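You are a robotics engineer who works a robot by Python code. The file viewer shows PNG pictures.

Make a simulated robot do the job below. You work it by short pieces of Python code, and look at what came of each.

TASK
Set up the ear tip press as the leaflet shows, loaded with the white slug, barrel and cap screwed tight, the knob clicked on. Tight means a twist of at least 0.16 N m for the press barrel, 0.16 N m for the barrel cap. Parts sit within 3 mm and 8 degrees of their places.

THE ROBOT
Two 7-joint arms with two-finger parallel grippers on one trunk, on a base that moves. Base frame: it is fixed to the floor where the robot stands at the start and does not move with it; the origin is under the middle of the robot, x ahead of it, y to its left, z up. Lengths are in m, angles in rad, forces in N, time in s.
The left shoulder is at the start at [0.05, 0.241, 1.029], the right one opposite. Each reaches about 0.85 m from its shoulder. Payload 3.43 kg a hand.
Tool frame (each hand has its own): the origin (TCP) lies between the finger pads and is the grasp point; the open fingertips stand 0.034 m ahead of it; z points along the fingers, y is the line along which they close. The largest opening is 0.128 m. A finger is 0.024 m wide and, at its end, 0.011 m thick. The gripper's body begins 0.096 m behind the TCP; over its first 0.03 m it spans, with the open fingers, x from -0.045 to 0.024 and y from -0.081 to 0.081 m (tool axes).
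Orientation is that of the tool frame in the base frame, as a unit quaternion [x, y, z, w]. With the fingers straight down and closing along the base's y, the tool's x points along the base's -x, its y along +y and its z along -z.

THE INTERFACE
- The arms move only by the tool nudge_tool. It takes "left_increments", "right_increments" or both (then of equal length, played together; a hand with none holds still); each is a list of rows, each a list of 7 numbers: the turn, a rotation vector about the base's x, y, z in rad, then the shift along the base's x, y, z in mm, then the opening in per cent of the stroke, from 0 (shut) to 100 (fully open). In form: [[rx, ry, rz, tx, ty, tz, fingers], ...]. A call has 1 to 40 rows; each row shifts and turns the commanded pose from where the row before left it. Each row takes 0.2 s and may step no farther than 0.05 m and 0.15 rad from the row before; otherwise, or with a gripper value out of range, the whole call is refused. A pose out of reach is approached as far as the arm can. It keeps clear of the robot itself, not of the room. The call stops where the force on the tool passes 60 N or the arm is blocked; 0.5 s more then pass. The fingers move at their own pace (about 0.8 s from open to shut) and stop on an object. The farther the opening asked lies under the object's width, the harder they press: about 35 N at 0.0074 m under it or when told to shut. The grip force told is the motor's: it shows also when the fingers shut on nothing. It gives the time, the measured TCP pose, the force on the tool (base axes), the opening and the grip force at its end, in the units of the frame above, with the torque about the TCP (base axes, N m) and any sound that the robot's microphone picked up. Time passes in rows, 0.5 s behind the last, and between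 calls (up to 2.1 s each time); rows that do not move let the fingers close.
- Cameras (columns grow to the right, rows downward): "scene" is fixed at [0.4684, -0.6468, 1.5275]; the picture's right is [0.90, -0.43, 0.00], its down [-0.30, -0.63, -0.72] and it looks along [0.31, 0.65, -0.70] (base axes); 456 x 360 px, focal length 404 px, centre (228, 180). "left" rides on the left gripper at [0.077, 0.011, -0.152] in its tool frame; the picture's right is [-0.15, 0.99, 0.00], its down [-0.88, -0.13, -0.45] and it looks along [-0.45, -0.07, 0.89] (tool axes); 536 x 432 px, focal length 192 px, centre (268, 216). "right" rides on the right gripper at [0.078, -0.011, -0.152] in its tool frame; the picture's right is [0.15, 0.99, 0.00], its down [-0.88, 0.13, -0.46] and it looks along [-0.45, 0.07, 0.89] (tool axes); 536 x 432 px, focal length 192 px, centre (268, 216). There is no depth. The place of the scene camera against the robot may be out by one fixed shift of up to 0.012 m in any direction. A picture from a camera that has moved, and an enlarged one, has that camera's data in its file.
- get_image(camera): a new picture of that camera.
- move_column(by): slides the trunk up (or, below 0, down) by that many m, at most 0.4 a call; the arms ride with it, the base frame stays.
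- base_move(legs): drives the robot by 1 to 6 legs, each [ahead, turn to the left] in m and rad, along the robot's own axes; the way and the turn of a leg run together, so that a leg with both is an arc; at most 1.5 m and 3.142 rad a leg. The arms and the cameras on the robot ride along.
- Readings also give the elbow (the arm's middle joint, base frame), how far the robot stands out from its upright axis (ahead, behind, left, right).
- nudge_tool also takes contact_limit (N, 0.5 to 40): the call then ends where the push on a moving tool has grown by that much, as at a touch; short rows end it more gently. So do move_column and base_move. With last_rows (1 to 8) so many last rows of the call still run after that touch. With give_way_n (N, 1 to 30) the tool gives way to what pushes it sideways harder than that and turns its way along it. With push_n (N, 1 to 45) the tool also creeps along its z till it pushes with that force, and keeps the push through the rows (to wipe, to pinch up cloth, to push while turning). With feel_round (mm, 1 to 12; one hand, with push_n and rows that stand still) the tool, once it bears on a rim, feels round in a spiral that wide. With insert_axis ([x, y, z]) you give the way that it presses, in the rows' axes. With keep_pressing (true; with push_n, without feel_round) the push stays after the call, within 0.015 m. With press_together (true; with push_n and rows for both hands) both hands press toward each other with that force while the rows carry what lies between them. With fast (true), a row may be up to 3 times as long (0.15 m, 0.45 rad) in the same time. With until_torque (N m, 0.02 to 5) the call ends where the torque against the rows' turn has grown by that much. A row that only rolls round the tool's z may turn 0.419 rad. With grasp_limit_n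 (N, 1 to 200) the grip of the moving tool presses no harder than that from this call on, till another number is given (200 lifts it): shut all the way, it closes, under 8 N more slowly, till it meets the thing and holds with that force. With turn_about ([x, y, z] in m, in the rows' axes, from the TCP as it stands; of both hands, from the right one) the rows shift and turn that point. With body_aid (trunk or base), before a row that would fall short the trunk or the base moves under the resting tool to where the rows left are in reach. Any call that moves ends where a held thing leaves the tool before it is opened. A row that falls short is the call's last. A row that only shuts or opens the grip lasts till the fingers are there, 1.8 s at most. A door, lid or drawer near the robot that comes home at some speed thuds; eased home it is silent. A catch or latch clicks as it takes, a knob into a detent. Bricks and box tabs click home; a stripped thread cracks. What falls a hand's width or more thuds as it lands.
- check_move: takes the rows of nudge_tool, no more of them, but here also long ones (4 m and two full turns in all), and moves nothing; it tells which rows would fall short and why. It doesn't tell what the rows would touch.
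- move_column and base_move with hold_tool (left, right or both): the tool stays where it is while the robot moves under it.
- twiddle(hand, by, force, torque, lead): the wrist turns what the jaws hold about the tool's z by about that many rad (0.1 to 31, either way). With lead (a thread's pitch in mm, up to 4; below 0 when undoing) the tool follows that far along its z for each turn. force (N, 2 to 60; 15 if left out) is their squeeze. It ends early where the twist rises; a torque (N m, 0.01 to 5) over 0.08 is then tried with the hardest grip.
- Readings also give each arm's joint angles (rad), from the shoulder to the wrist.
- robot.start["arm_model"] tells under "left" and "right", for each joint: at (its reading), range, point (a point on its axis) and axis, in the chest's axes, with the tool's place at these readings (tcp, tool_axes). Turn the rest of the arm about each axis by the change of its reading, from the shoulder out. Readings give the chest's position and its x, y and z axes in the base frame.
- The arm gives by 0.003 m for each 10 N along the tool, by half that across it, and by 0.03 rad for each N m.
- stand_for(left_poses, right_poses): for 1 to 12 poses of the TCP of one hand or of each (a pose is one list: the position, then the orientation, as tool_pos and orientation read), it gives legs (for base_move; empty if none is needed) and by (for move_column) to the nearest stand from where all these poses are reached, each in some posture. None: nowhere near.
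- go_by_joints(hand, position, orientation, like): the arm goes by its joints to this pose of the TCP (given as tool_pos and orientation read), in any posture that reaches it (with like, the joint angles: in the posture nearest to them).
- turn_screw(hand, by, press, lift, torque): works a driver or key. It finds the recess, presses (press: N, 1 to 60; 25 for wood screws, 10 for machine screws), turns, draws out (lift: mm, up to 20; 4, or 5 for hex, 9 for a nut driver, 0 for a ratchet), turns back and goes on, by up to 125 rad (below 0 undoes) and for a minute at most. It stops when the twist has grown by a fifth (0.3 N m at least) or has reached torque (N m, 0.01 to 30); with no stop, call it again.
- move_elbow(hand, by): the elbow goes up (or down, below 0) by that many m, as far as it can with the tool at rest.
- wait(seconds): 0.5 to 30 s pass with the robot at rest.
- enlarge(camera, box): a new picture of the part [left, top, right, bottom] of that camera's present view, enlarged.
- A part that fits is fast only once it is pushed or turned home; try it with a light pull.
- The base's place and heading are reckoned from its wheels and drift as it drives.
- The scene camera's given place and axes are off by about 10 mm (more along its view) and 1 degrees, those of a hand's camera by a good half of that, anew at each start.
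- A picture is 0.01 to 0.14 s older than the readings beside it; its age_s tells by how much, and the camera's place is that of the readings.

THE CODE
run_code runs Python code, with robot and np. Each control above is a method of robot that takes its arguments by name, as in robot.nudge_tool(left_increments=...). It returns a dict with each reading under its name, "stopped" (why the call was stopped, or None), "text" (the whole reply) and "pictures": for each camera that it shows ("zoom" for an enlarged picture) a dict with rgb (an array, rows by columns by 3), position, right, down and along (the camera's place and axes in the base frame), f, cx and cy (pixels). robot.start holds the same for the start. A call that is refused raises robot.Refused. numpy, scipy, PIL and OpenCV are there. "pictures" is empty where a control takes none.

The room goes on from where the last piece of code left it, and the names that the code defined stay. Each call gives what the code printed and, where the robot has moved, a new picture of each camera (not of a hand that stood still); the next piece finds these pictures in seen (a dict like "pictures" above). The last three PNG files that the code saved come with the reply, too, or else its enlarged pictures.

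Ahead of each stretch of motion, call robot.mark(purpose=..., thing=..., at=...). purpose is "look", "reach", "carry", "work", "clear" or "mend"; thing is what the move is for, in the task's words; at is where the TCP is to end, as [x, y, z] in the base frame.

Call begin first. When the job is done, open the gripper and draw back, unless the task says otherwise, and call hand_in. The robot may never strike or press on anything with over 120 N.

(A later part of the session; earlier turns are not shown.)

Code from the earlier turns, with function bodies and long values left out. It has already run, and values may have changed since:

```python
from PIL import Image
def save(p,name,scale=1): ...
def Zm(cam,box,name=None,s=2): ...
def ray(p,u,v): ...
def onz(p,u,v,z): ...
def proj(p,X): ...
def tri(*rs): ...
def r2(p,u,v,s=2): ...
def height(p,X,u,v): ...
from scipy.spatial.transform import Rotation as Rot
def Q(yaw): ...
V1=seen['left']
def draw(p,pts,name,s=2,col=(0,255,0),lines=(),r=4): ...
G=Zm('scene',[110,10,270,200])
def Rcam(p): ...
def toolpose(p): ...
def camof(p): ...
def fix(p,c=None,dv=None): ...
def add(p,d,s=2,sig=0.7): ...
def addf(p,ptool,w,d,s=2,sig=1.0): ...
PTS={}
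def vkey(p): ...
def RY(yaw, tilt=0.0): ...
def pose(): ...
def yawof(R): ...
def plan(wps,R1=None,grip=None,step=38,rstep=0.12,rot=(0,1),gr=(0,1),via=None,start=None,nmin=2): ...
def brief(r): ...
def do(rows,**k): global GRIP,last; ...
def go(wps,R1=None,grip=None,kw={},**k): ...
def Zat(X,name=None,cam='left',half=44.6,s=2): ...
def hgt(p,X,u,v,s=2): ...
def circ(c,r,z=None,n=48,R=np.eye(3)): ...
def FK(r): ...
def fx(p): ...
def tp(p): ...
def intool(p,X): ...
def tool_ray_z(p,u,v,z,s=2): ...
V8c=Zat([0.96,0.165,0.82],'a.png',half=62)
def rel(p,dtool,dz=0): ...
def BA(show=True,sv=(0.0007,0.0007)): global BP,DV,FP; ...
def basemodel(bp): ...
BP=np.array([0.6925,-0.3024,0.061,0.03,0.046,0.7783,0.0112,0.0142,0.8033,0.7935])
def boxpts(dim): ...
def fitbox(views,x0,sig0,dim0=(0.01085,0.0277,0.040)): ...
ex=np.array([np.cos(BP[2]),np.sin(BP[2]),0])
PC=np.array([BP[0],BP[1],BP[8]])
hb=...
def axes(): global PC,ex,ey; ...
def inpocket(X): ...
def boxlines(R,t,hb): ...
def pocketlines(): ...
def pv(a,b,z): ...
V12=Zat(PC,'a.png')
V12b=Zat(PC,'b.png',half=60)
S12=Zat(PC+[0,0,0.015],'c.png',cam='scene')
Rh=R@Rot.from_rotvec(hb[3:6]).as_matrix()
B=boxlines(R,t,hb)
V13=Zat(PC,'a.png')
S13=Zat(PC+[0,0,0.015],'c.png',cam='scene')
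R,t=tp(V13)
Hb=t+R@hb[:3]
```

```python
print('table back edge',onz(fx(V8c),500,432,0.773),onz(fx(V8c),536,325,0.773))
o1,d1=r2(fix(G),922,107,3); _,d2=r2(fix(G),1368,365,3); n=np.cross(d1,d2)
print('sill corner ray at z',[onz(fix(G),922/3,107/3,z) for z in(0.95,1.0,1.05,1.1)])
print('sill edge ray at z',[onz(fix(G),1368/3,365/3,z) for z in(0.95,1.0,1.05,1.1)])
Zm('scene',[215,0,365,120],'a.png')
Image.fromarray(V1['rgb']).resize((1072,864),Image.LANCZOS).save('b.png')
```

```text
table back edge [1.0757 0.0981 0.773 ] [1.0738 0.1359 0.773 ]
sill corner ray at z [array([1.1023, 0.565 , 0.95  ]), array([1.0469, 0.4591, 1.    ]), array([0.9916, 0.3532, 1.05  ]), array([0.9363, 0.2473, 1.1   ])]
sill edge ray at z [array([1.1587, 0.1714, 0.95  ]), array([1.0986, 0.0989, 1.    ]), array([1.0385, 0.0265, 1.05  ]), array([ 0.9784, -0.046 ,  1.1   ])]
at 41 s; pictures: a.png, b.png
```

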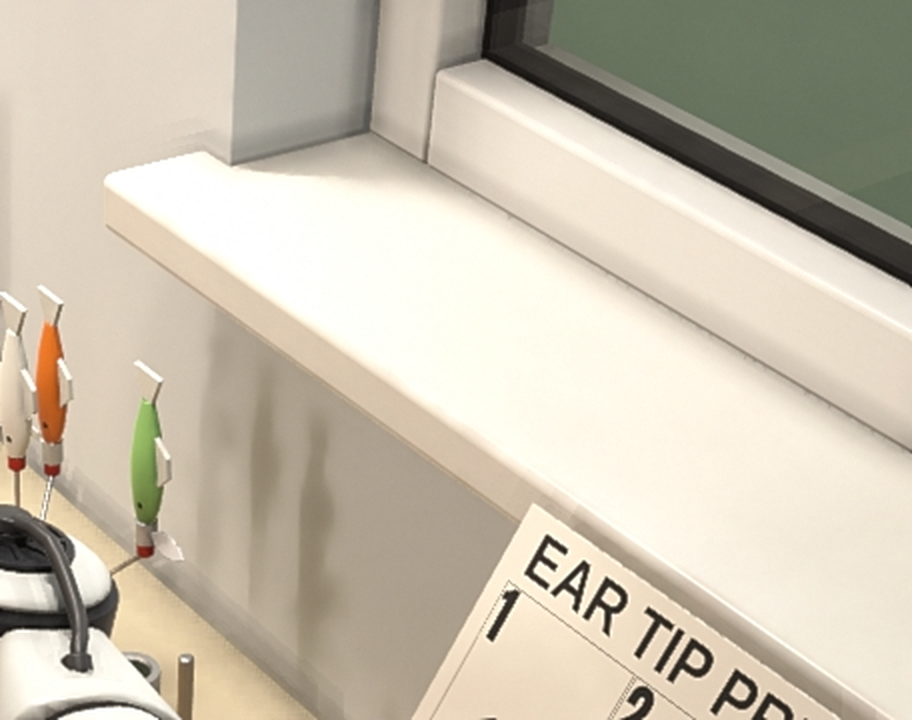

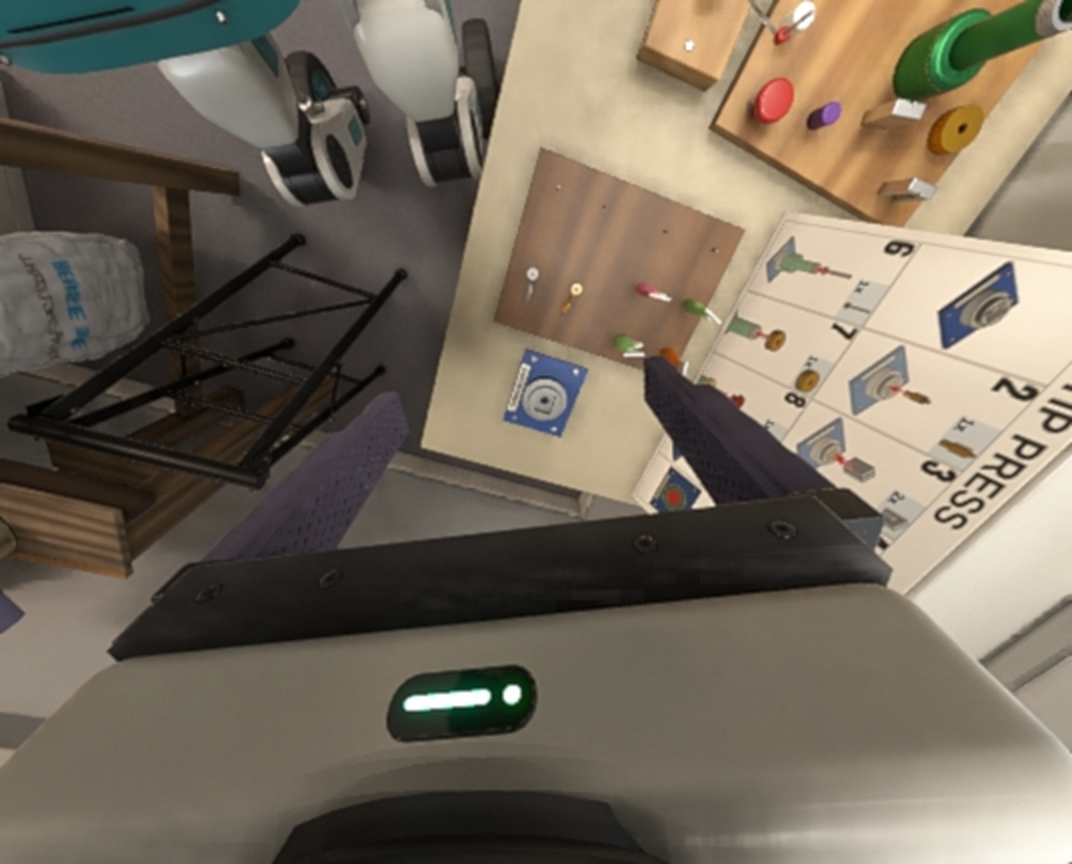

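```python
robot.mark(purpose='clear',thing='first mould half',at=[0.698,-0.303,0.847])
do([[0,0,0,0,0,0.3,31]])
M2=np.array([0.9491,0.0608,0.832]); yaw2=-86.5; R2_=RY(yaw2,5); fwd=np.array([np.cos(np.radians(yaw2)),np.sin(np.radians(yaw2)),0])
tip=np.array([M2[0],M2[1],0.808])-0.0073*fwd; G2=tip-0.034*R2_.as_matrix()[:,2]; print(G2)
robot.mark(purpose='reach',thing='second mould half',at=G2.tolist())
t,R=pose()
go([[t[0],t[1],0.875],[t[0]+0.003,t[1]+0.005,0.905],[0.735,-0.20,0.955],[0.81,0.0,0.975],[0.90,0.07,0.968],[G2[0]-0.003,G2[1],0.935],[G2[0],G2[1],0.89]],R2_,grip=32,rot=(0.14,0.78))
V14=Zat(M2-[0,0,0.015],'a.png'); V14b=Zat([0.9625,0.1237,0.81],'b.png'); S14=Zat(PC+[0,0,0.015],'c.png',cam='scene')
```

```text
stopped: None | pos [0.6964, -0.3031, 0.8458] F [-0.6, -0.5, 0.4] M [0.0, 0.0, 0.02] w 0.0402 gf 0.1 j [1.211, 0.796, -1.216, 1.621, 1.325, -1.672, 1.876]
    ["left joints allow a turn about the tool's z of: [4.887, -1.047]"]
    cam-pose [ 0.6971 -0.3039  0.8473] yaw 3.05 z-axis [-0.0011  0.0002 -1.    ]
[0.9485 0.071  0.8419]
27 rows
stopped: None | pos [0.9485, 0.0714, 0.8908] F [-1.1, -0.6, 0.7] M [-0.01, 0.02, 0.0] w 0.0402 gf 0.0 j [1.196, 1.803, -1.326, 1.443, 1.738, -1.403, -0.813]
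    ["left joints allow a turn about the tool's z of: [2.094, -3.84]"]
    cam-pose [0.9502 0.0724 0.8916] yaw -86.18 z-axis [ 0.0022 -0.0884 -0.9961]
at 47 s; pictures: scene, left, a.png, b.png, c.png
```

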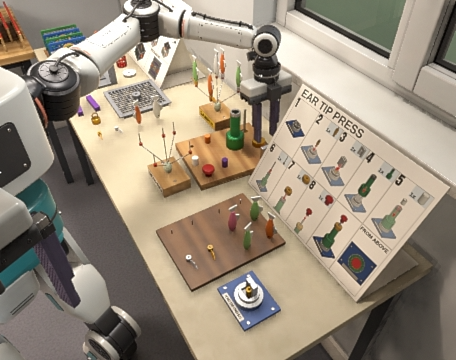

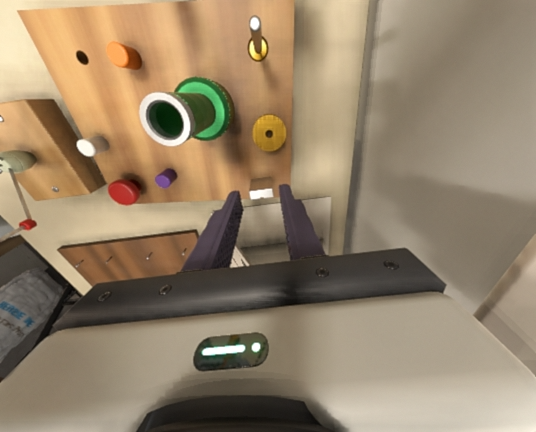

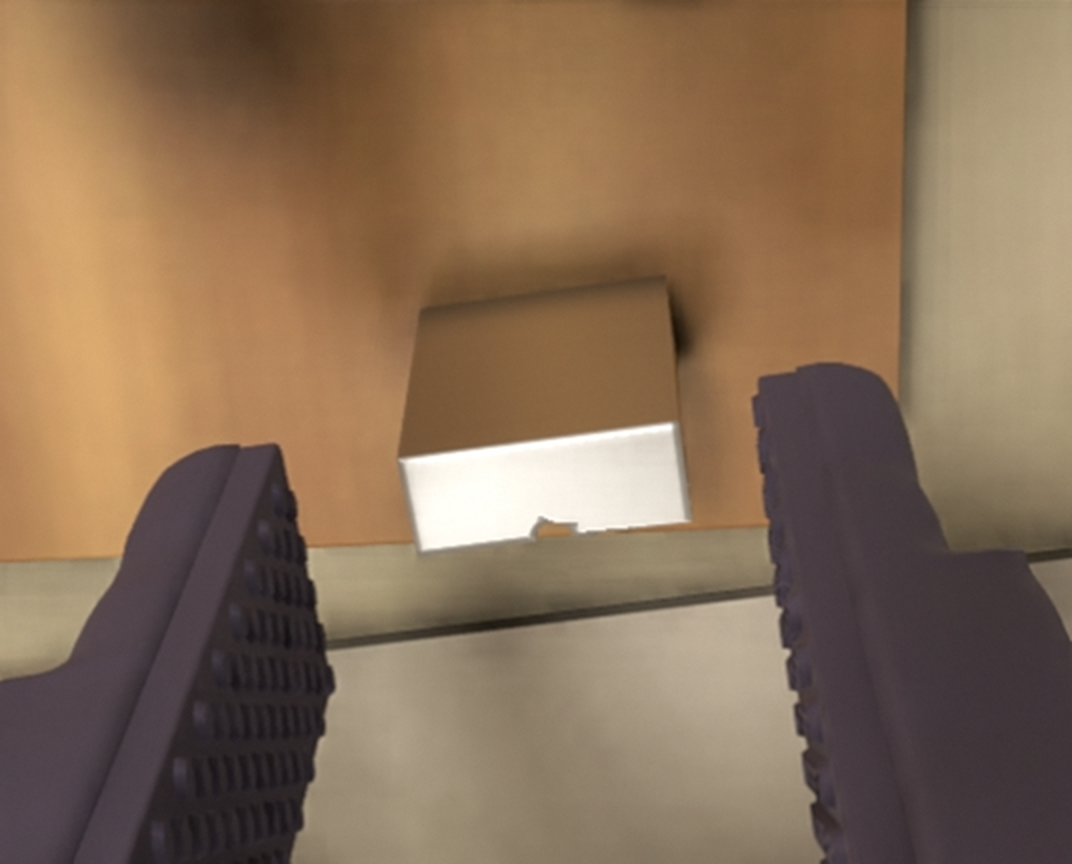

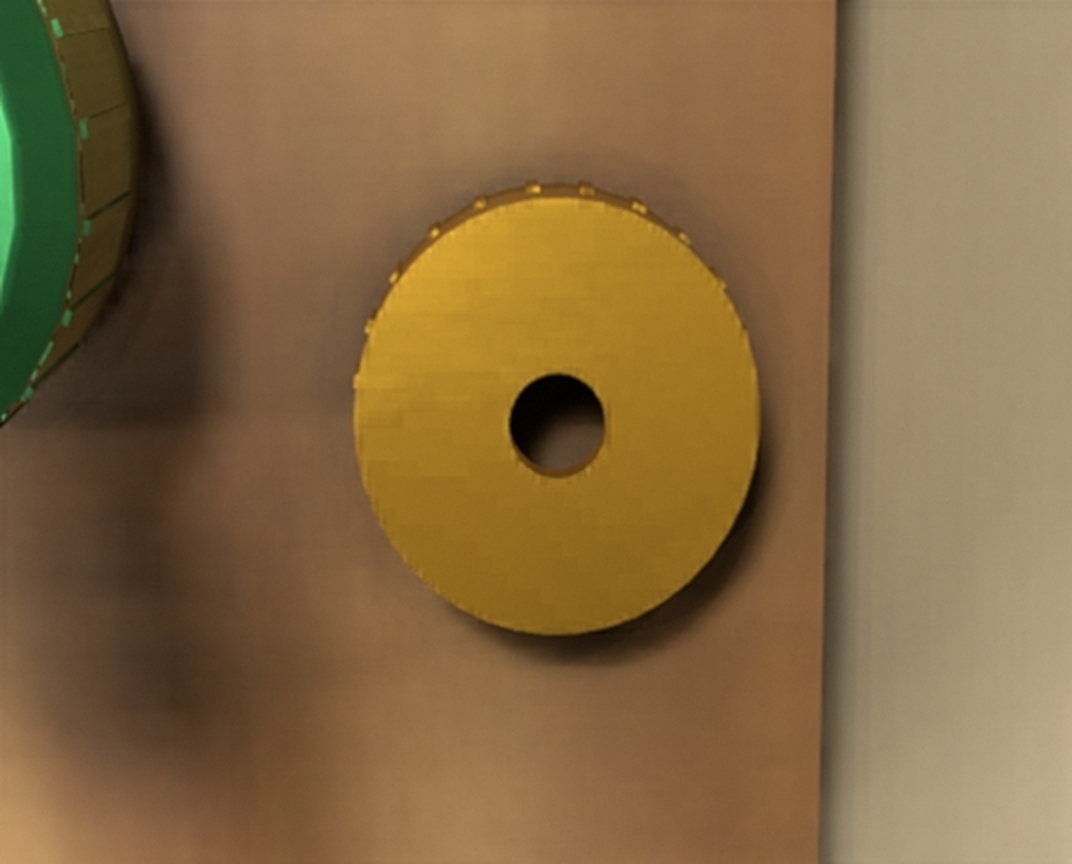

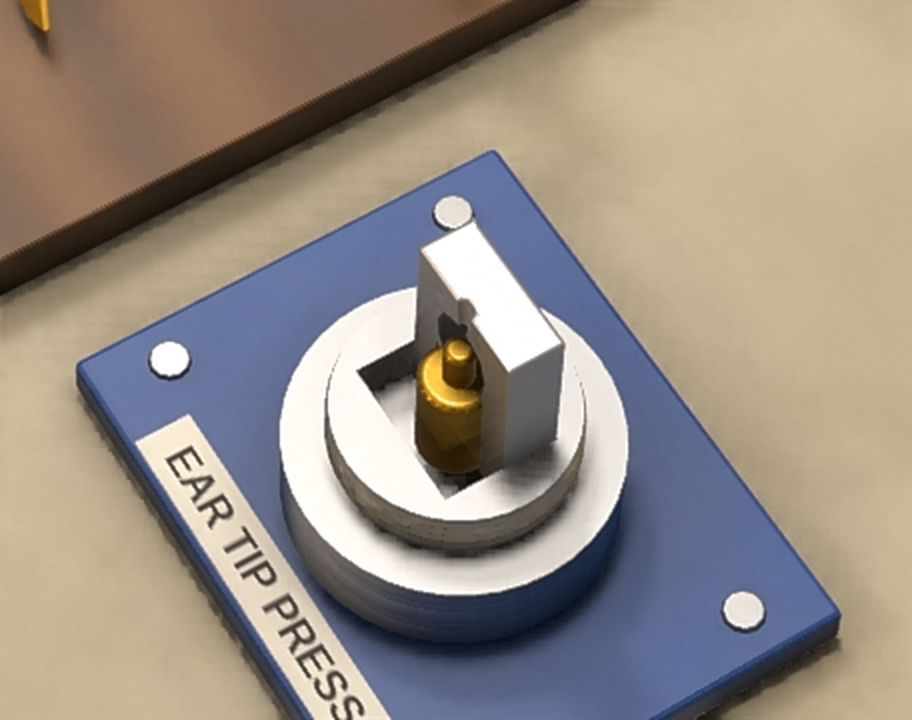

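```python
add(V14,{'m2c':(398,459),'m2d':(675,421),'m2b':(691,521),'m2a':(419,553),'m2c0':(421,309),'m2d0':(665,275)}); add(V14b,{'cap':(557,425)})
V14c=Zat([0.898,0.152,0.89],'b.png'); V14d=Zat([0.957,0.2,0.84],'c.png')
s=BA(); axes()
for k in('m2a','m2b','m2c','m2d','m2a0','m2c0','m2d0','cap'): print(k,PTS.get(k))
q=fx(V14); cs=np.array([onz(q,u/2,v/2,0.832) for u,v in((398,459),(675,421),(691,521),(419,553))]); print(cs)
d=cs[1]-cs[0]+cs[2]-cs[3]; print(np.degrees(np.arctan2(d[1],d[0])),cs.mean(0)); R,t=tp(V14); print(t,yawof(Rot.from_matrix(R)))
h1=np.array([onz(fix(S14),u/2,v/2,0.8333) for u,v in((420,250),(473,222),(563,341),(510,370))]); print([inpocket(x) for x in h1])
```

```text
left [ 0.0002  0.0162 -0.0027  0.0044  0.0038 -0.0034] fp [-0.0004  0.0008  0.0001] rms 0.43
BP [ 0.6925 -0.3029  0.0606  0.03    0.046   0.7779  0.0112  0.0142  0.803   0.7933] yaw 3.469814157454481
m2a [0.936  0.0546 0.8313]
m2b [0.9635 0.0562 0.8315]
m2c [0.9351 0.0652 0.8314]
m2d [0.9627 0.0671 0.8314]
m2a0 [0.9359 0.0545 0.7919]
m2c0 [0.9352 0.0652 0.7915]
m2d0 [0.9631 0.0672 0.7915]
cap [0.9636 0.1236 0.8074]
[[0.9352 0.0655 0.832 ]
 [0.9626 0.0674 0.832 ]
 [0.9636 0.0564 0.832 ]
 [0.936  0.055  0.832 ]]
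3.5303326068489778 [0.9494 0.0611 0.832 ]
[0.9496 0.0721 0.8917] -86.17393094633981
[array([-0.1629, 12.8896, 30.3158]), array([10.5173, 12.9719, 30.3158]), array([ 10.9137, -13.9516,  30.3158]), array([  0.3457, -14.0609,  30.3158])]
at 47 s; pictures: b.png, c.png
```

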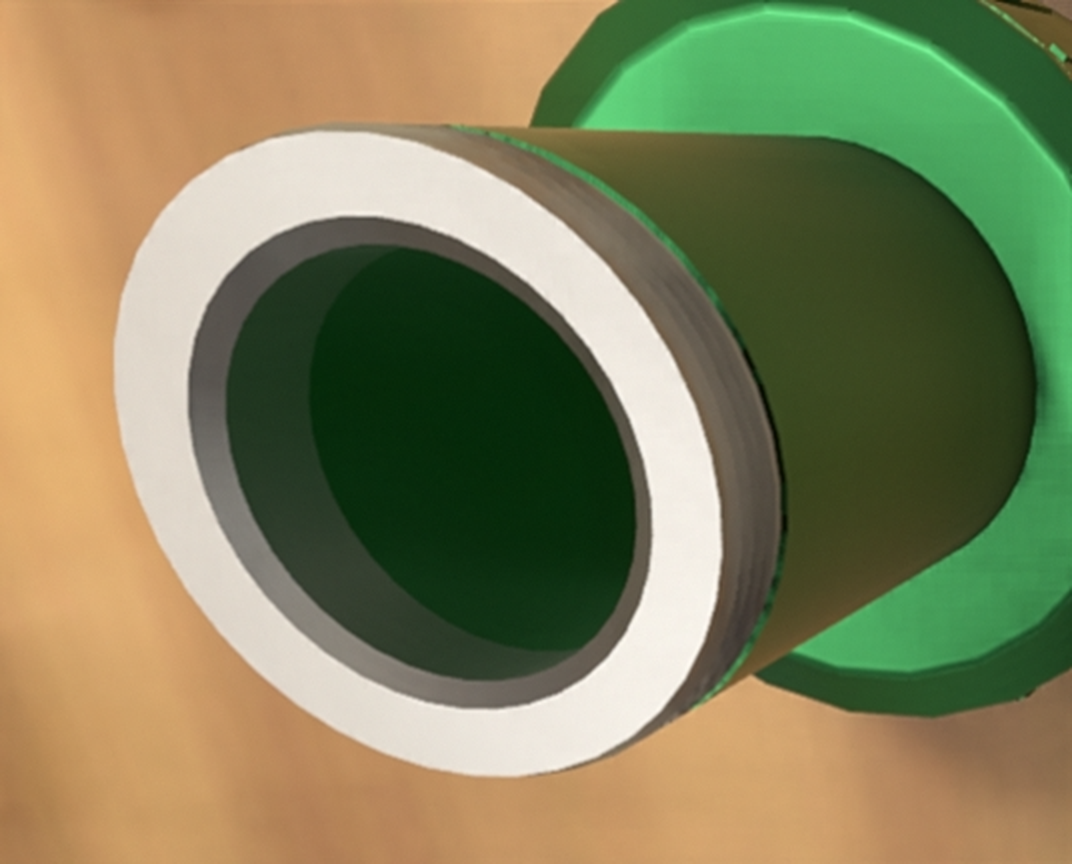

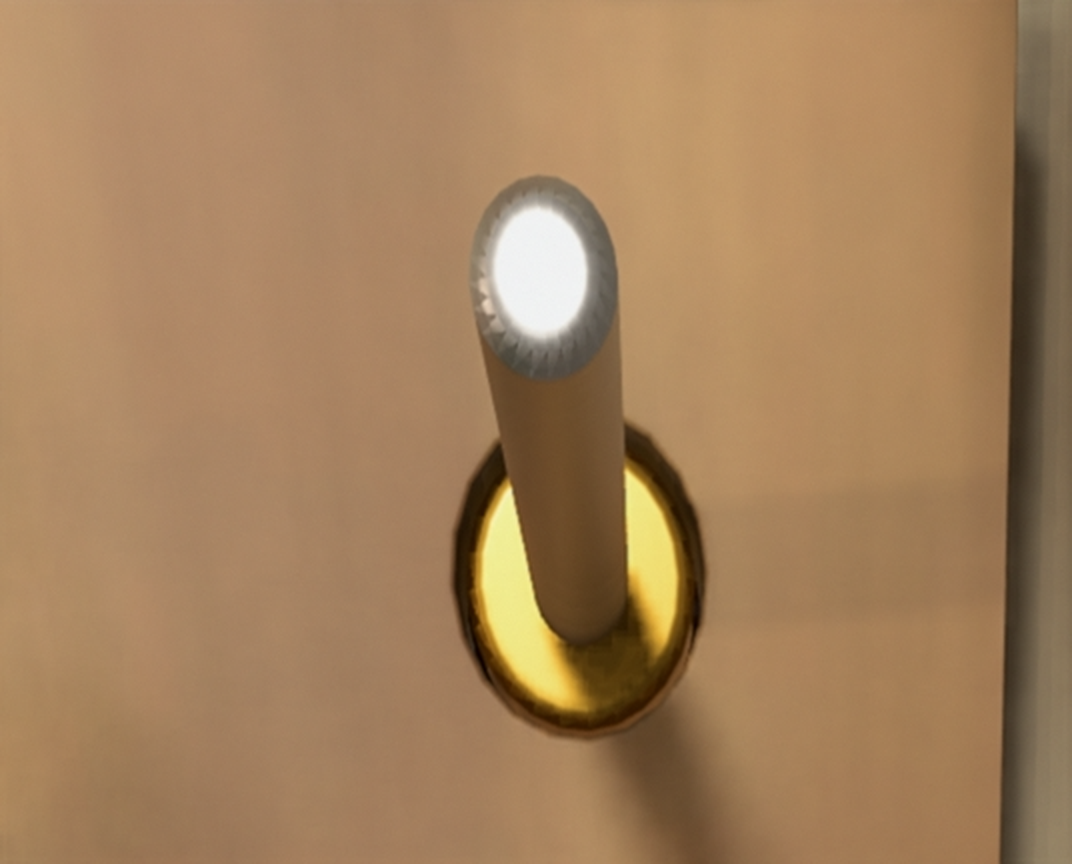

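```python
do([[0,0,-0.005,-0.9,-1.1,-8,31],[0,0,0,0,0,-13,30],[0,0,0,0,0,-13,29],[0,0,0,0,0,-11,29],[0,0,0,0,0,-5.2,29]],contact_limit=None) if False else None
t,R=pose(); go([[t[0]-0.0009,t[1]-0.0011,t[2]-0.02],[t[0]-0.0009,t[1]-0.0011,t[2]-0.0502]],Rot.from_rotvec([0,0,-0.005])*R,grip=28,step=14)
V15=Zat(M2-[0,0,0.015],'a.png'); S15=Zm('scene',[240,70,316,170],'c.png')
```

```text
5 rows
stopped: None | pos [0.9488, 0.0693, 0.8396] F [0.0, -0.3, 0.6] M [0.03, 0.04, -0.02] w 0.0367 gf 0.0 j [1.141, 1.77, -1.436, 1.424, 1.77, -1.243, -0.836]
    ["left joints allow a turn about the tool's z of: [2.094, -3.84]"]
    cam-pose [0.9475 0.0702 0.8392] yaw -86.63 z-axis [-0.002  -0.0857 -0.9963]
at 49 s; pictures: scene, left, a.png, c.png
```

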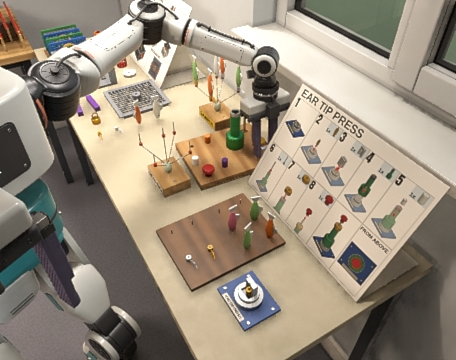

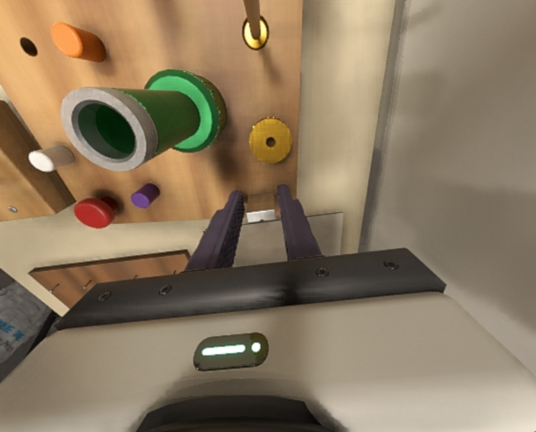

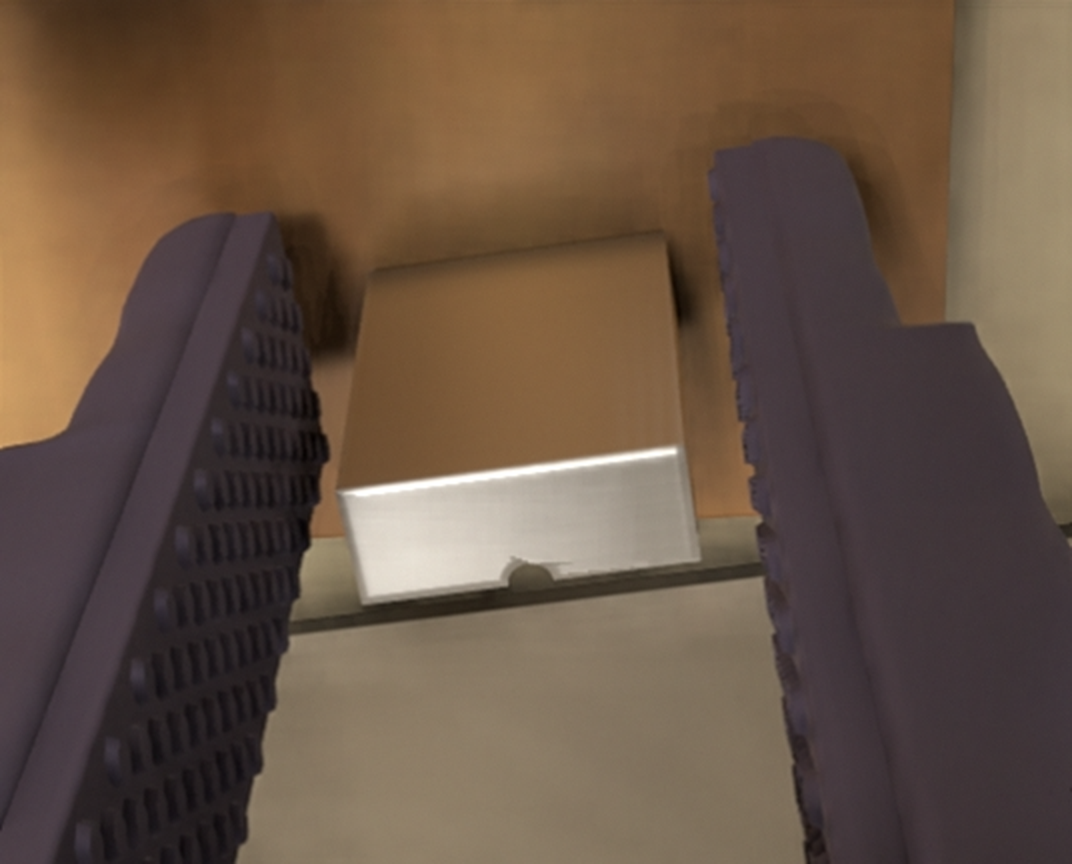

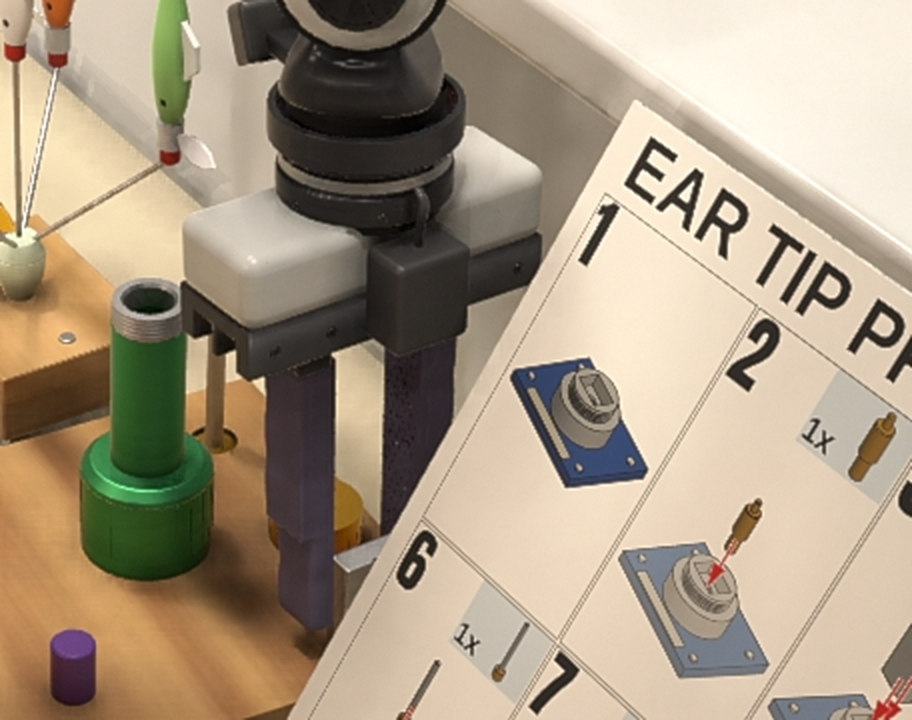

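```python
add(V15,{'m2c':(336,490),'m2d':(682,443),'m2b':(701,561),'m2a':(362,606),'m2c0':(373,269),'m2d0':(665,232)})
V15b=Zat([0.9636,0.1236,0.8074],'b.png'); 
s=BA(); axes()
R,t=tp(V15); print(t,yawof(Rot.from_matrix(R)))
c2=np.mean([PTS[k] for k in('m2a','m2b','m2c','m2d')],axis=0); print(c2)
side=np.array([-fwd[1],fwd[0],0])
for sx in(-1,1):
    P=t+R@np.array([sx*0.012,0,0.034]); print(sx,'fwd',(P-c2)@fwd*1000,'side',(P-c2)@side*1000,'z',P[2])
```

```text
left [ 0.0003  0.0161 -0.0028  0.0044  0.0038 -0.0035] fp [-0.0004  0.0008  0.0001] rms 0.47
BP [ 0.6924 -0.3028  0.0607  0.03    0.046   0.778   0.0112  0.0142  0.8031  0.7934] yaw 3.4796181820517815
[0.9489 0.0701 0.8392] -86.62035718081962
[0.949  0.0608 0.8316]
-1 fwd 5.585800796345135 side 0.16330807110268686 z 0.8063230172473069
1 fwd -18.326493131992514 side 0.19928584913871059 z 0.8042734063856376
at 49 s; pictures: b.png
```

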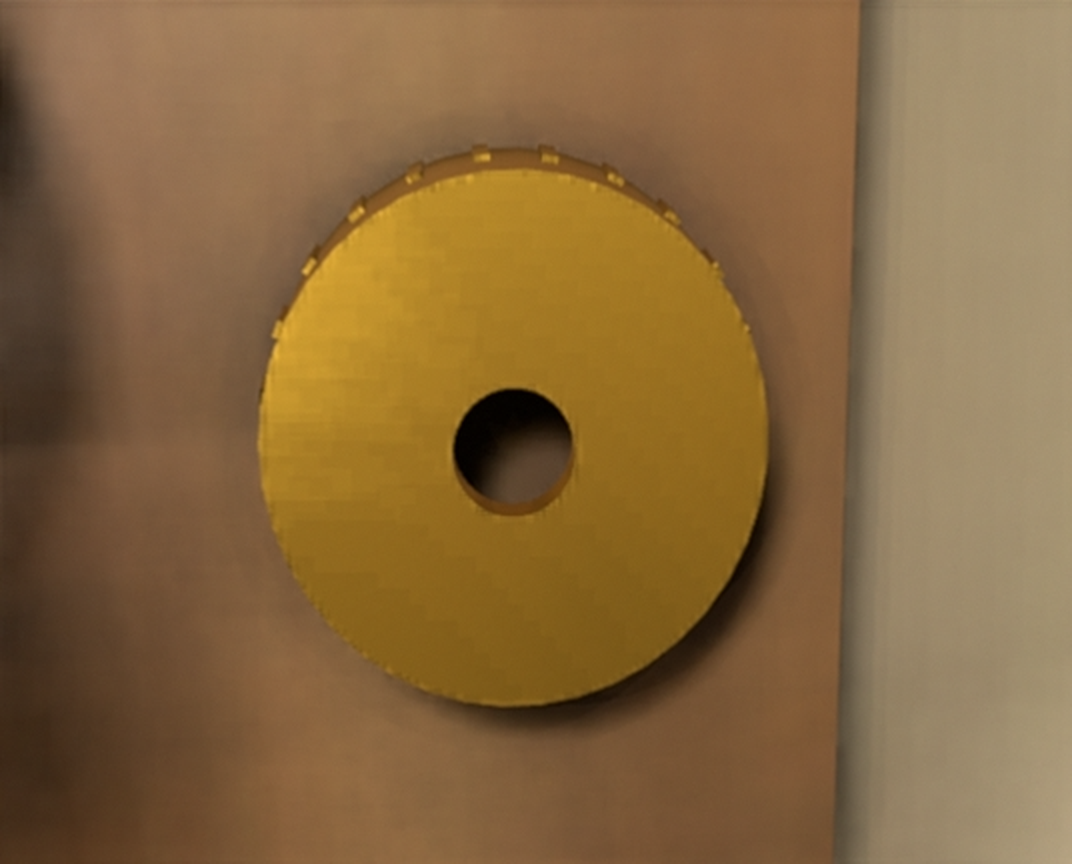

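```python
add(V15b,{'cap':(514,451)})
v=-fwd*1.2-side*0.15
do([[0,0,0,v[0],v[1],2.2,25],[0,0,0,0,0,0,0],[0,0,0,0,0,0,0]])
V16=Zat(M2-[0,0,0.015],'a.png')
```

```text
stopped: None | pos [0.9484, 0.0714, 0.8412] F [0.4, -0.7, 0.5] M [-0.04, -0.01, 0.0] w 0.0272 gf 34.7 j [1.141, 1.773, -1.431, 1.426, 1.77, -1.25, -0.836]
    ["left joints allow a turn about the tool's z of: [2.094, -3.84]"]
    cam-pose [0.9488 0.0728 0.8416] yaw -86.61 z-axis [ 0.0012 -0.0849 -0.9964]
at 50 s; pictures: scene, left, a.png
```

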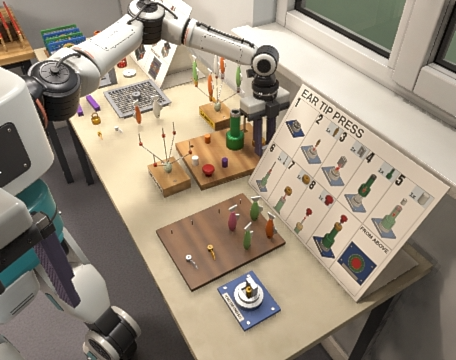

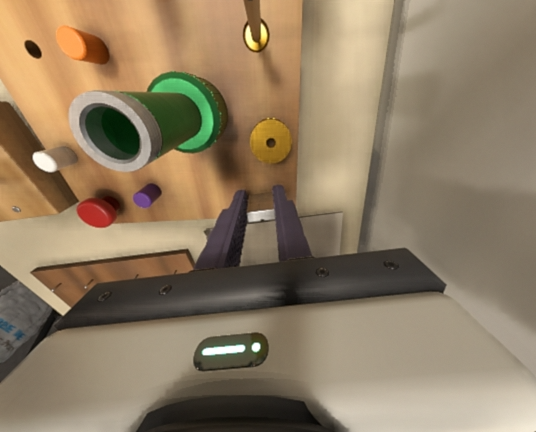

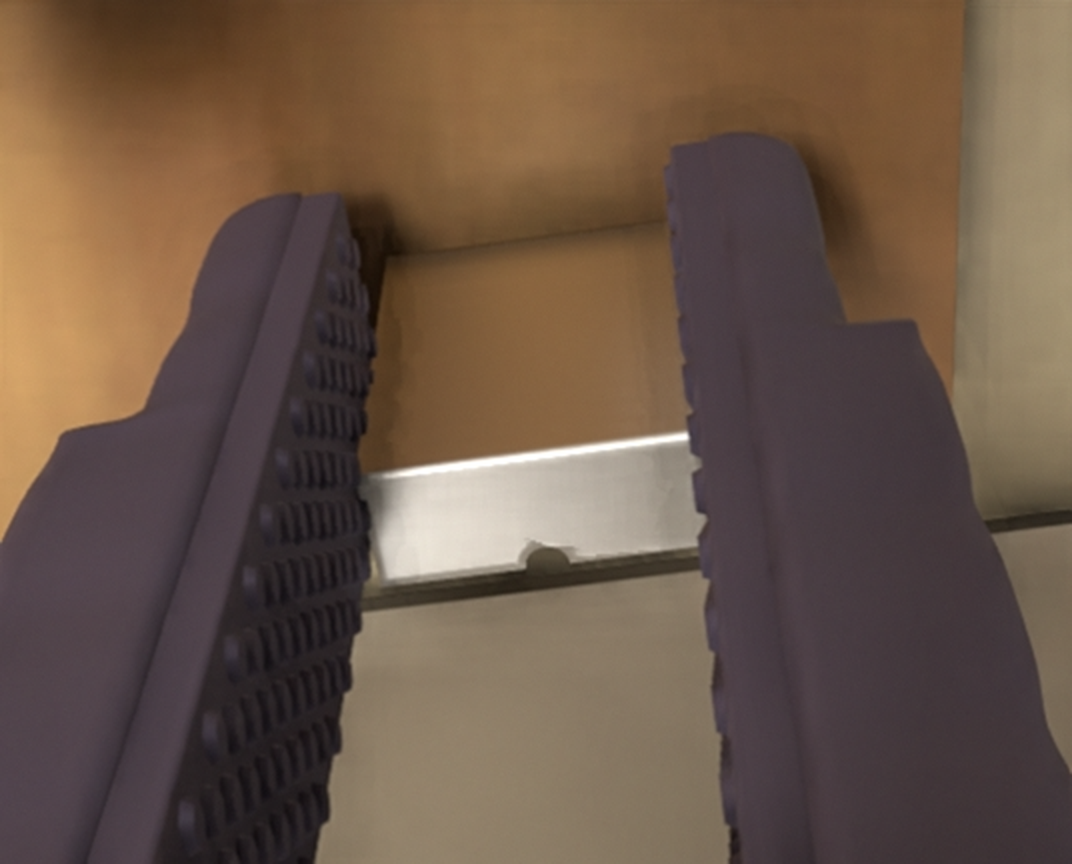

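```python
R,t=toolpose(V16)
x0=np.r_[R.T@(np.array([0.949,0.0608,0.7916])-t),(Rot.from_matrix(R).inv()*RY(-86.6)).as_rotvec()]; print(x0)
hb2=fitbox([(fix(V16),R,t,{'bf-':(388,256),'tb-':(381,587),'tf-':(357,477)},0.8)],x0,np.array([0.002,0.001,0.0005,0.003,0.004,0.003]),dim0=(0.0107,0.0277,0.0398))
draw(fix(V16),[],'c.png',lines=boxlines(R,t,hb2))
Rh=Rot.from_rotvec(hb2[3:6]); RT=RY(np.degrees(BP[2]))*Rot.from_rotvec([0,hb2[4],0]).inv()
Tb=PC+ex*(-0.0075)+np.array([0,0,0.037]); T=Tb-RT.apply(hb2[:3]); print(T,RT.as_matrix()[:,2])
robot.mark(purpose='carry',thing='second mould half',at=[T[0],T[1],0.843])
t,R=pose()
go([[t[0],t[1]+0.001,0.875],[t[0]-0.008,t[1]+0.003,0.92],[0.895,0.065,0.972],[0.80,-0.02,0.98],[0.73,-0.17,0.965],[T[0]+0.002,T[1]+0.02,0.935],T],RT,grip=0,rot=(0.25,0.85))
V17=Zat(PC+[0,0,0.015],'a.png'); V17b=Zat(PC,half=60); S17=Zat(PC+[0,0,0.02],'b.png',cam='scene')
```

```text
[-0.0077 -0.0003  0.0509 -0.0039  0.085   0.0001]
box [-0.0062  0.      0.0508 -0.0044  0.0874  0.0005  0.0108  0.0277  0.04  ] res [-0.2  0.8  0.4 -0.2 -0.3 -0.4  0.7  0.3 -0.2 -0.2  0.6  0.1  0.3 -0.   0.8]
[ 0.6743 -0.304   0.8902] [ 0.0871  0.0053 -0.9962]
28 rows
stopped: None | pos [0.6728, -0.3055, 0.8898] F [0.3, -0.6, -1.3] M [-0.01, -0.02, 0.02] w 0.0272 gf 35.0 j [1.422, 0.775, -1.377, 1.726, 1.4, -1.714, 2.04]
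    ["left joints allow a turn about the tool's z of: [5.061, -0.873]"]
    cam-pose [ 0.6741 -0.3051  0.8908] yaw 3.51 z-axis [ 0.0876  0.0043 -0.9961]
at 56 s; pictures: scene, left, c.png, a.png, b.png
```

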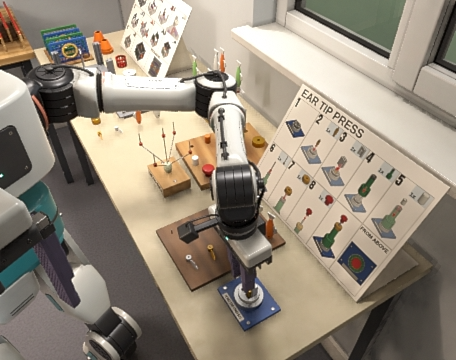

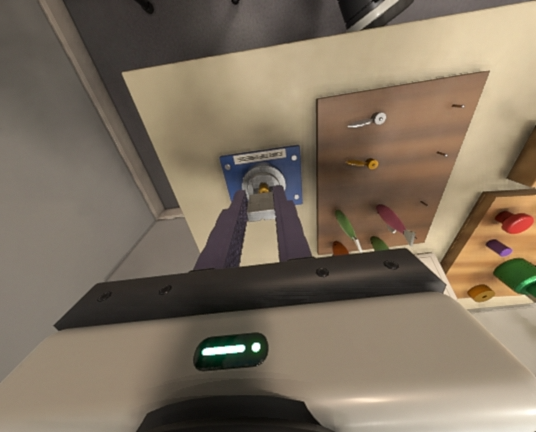

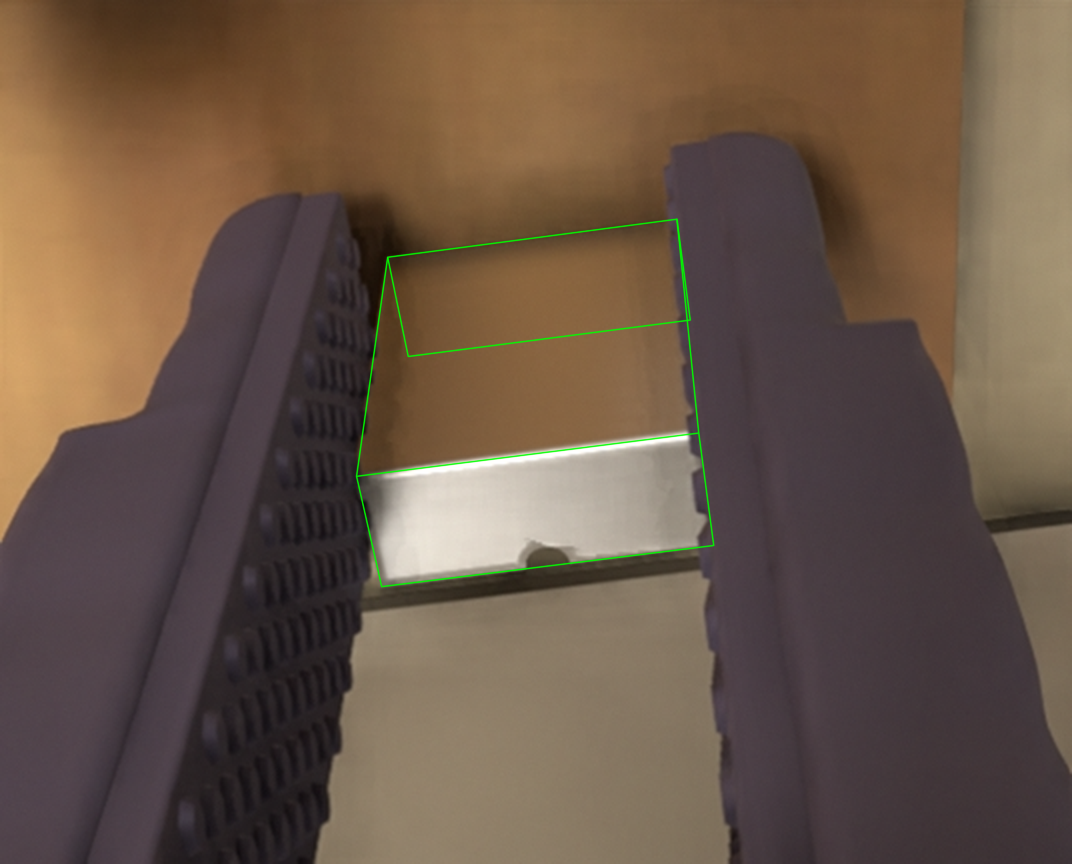

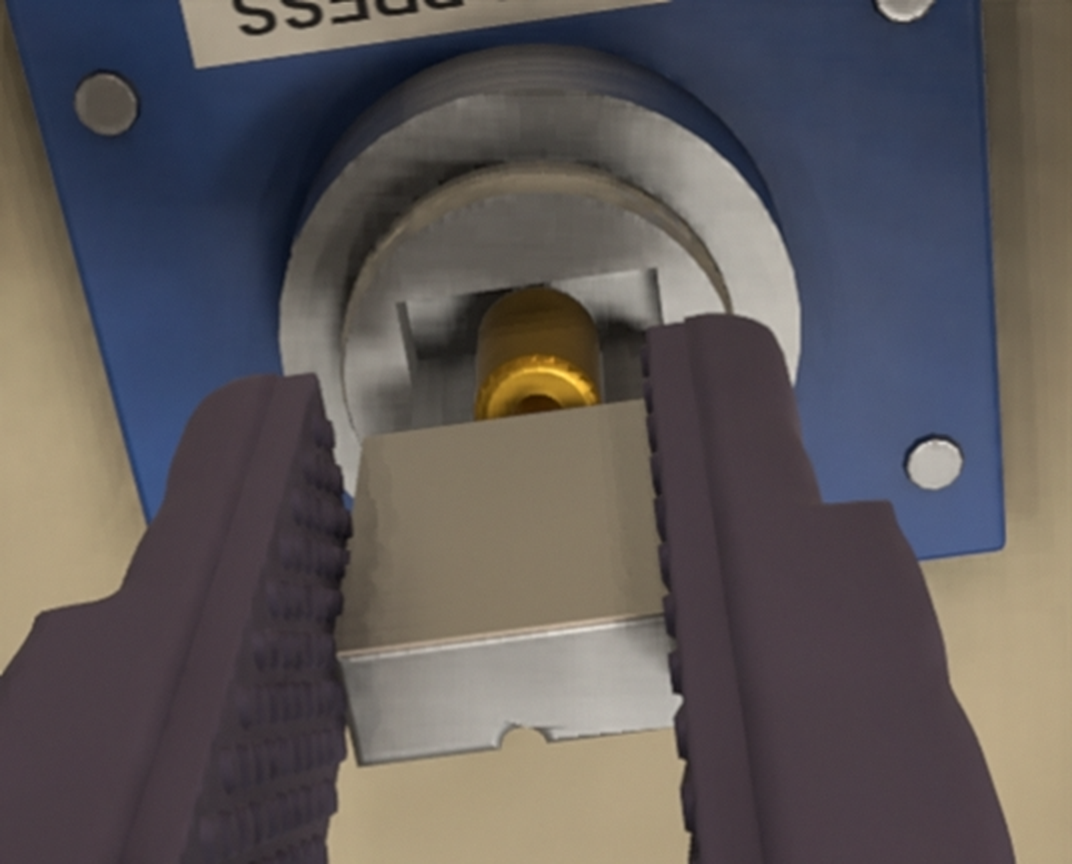

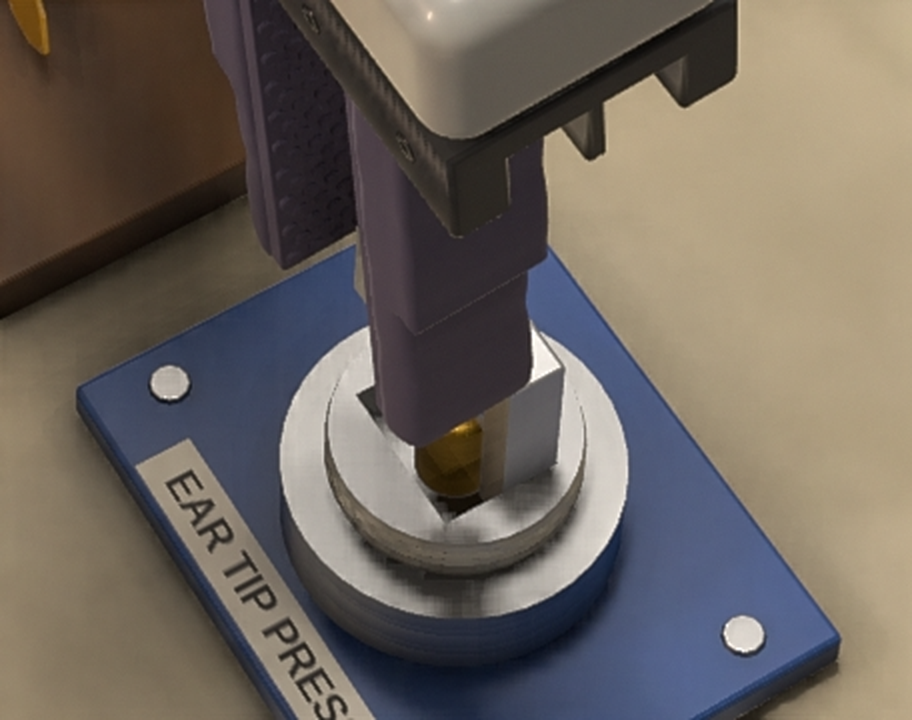

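```python
add(V17,{'B':(934,462),'D':(106,102),'nl':(657,267),'nr':(397,303)})
def blob(p,X,r_mm=3.6):
    # centre of a bright screw head near its predicted place
    q=fx(p); u,v=proj(q,X); rad=q['f']*r_mm/1000/((X-q['position'])@q['along']); return u*2,v*2,rad*2
print(blob(V17b,PTS['A'])); save(V17b,'c.png',2)
s=BA(); axes()
R,t=tp(V17)
hb2b=fitbox([(fx(V17),R,t,{'bf-':(364,438),'tb-':(359,767),'tf-':(335,656)},0.8)],hb2[:6],np.array([0.001,0.0005,0.0003,0.003,0.003,0.003]),dim0=(0.0107,0.0277,0.0398))
def rep(p,hb):
    R,t=tp(p); Rh=R@Rot.from_rotvec(hb[3:6]).as_matrix(); print('half bottom',inpocket(t+R@hb[:3]),'top',inpocket(t+R@hb[:3]-Rh[:,2]*0.04),'yaw',yawof(Rot.from_matrix(Rh))-np.degrees(BP[2]),'tool',t); return R,t
rep(V17,hb2); rep(V17,hb2b)
draw(fx(V17),[],'a.png',lines=boxlines(R,t,hb2b)+pocketlines()); draw(fix(S17),[],'b.png',lines=boxlines(R,t,hb2b)+pocketlines())
```

```text
(np.float64(803.4645153530932), np.float64(143.33652570017966), np.float64(23.694596061662132))
left [ 0.0003  0.016  -0.0028  0.0045  0.0039 -0.0035] fp [-0.0004  0.0008  0.0001] rms 0.47
BP [ 0.6924 -0.3028  0.0607  0.03    0.046   0.7781  0.0112  0.0143  0.8032  0.7935] yaw 3.4790579448483605
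box [-0.0063  0.0001  0.0508 -0.0035  0.0878  0.0006  0.0108  0.0277  0.0398] res [ 0.4  0.2  0.2 -0.3 -0.5  0.1 -0.   0.1 -0.   0.3  0.1  0.   0.4 -0.   0.2]
half bottom [-7.8029 -1.4958 37.6262] top [-7.8191 -1.6272 77.626 ] yaw 0.0068150172053420555 tool [ 0.674  -0.3054  0.8909]
half bottom [-7.7656 -1.4221 37.6425] top [-7.7649 -1.5182 77.6424] yaw -0.002356928361154864 tool [ 0.674  -0.3054  0.8909]
at 56 s; pictures: c.png, a.png, b.png
```

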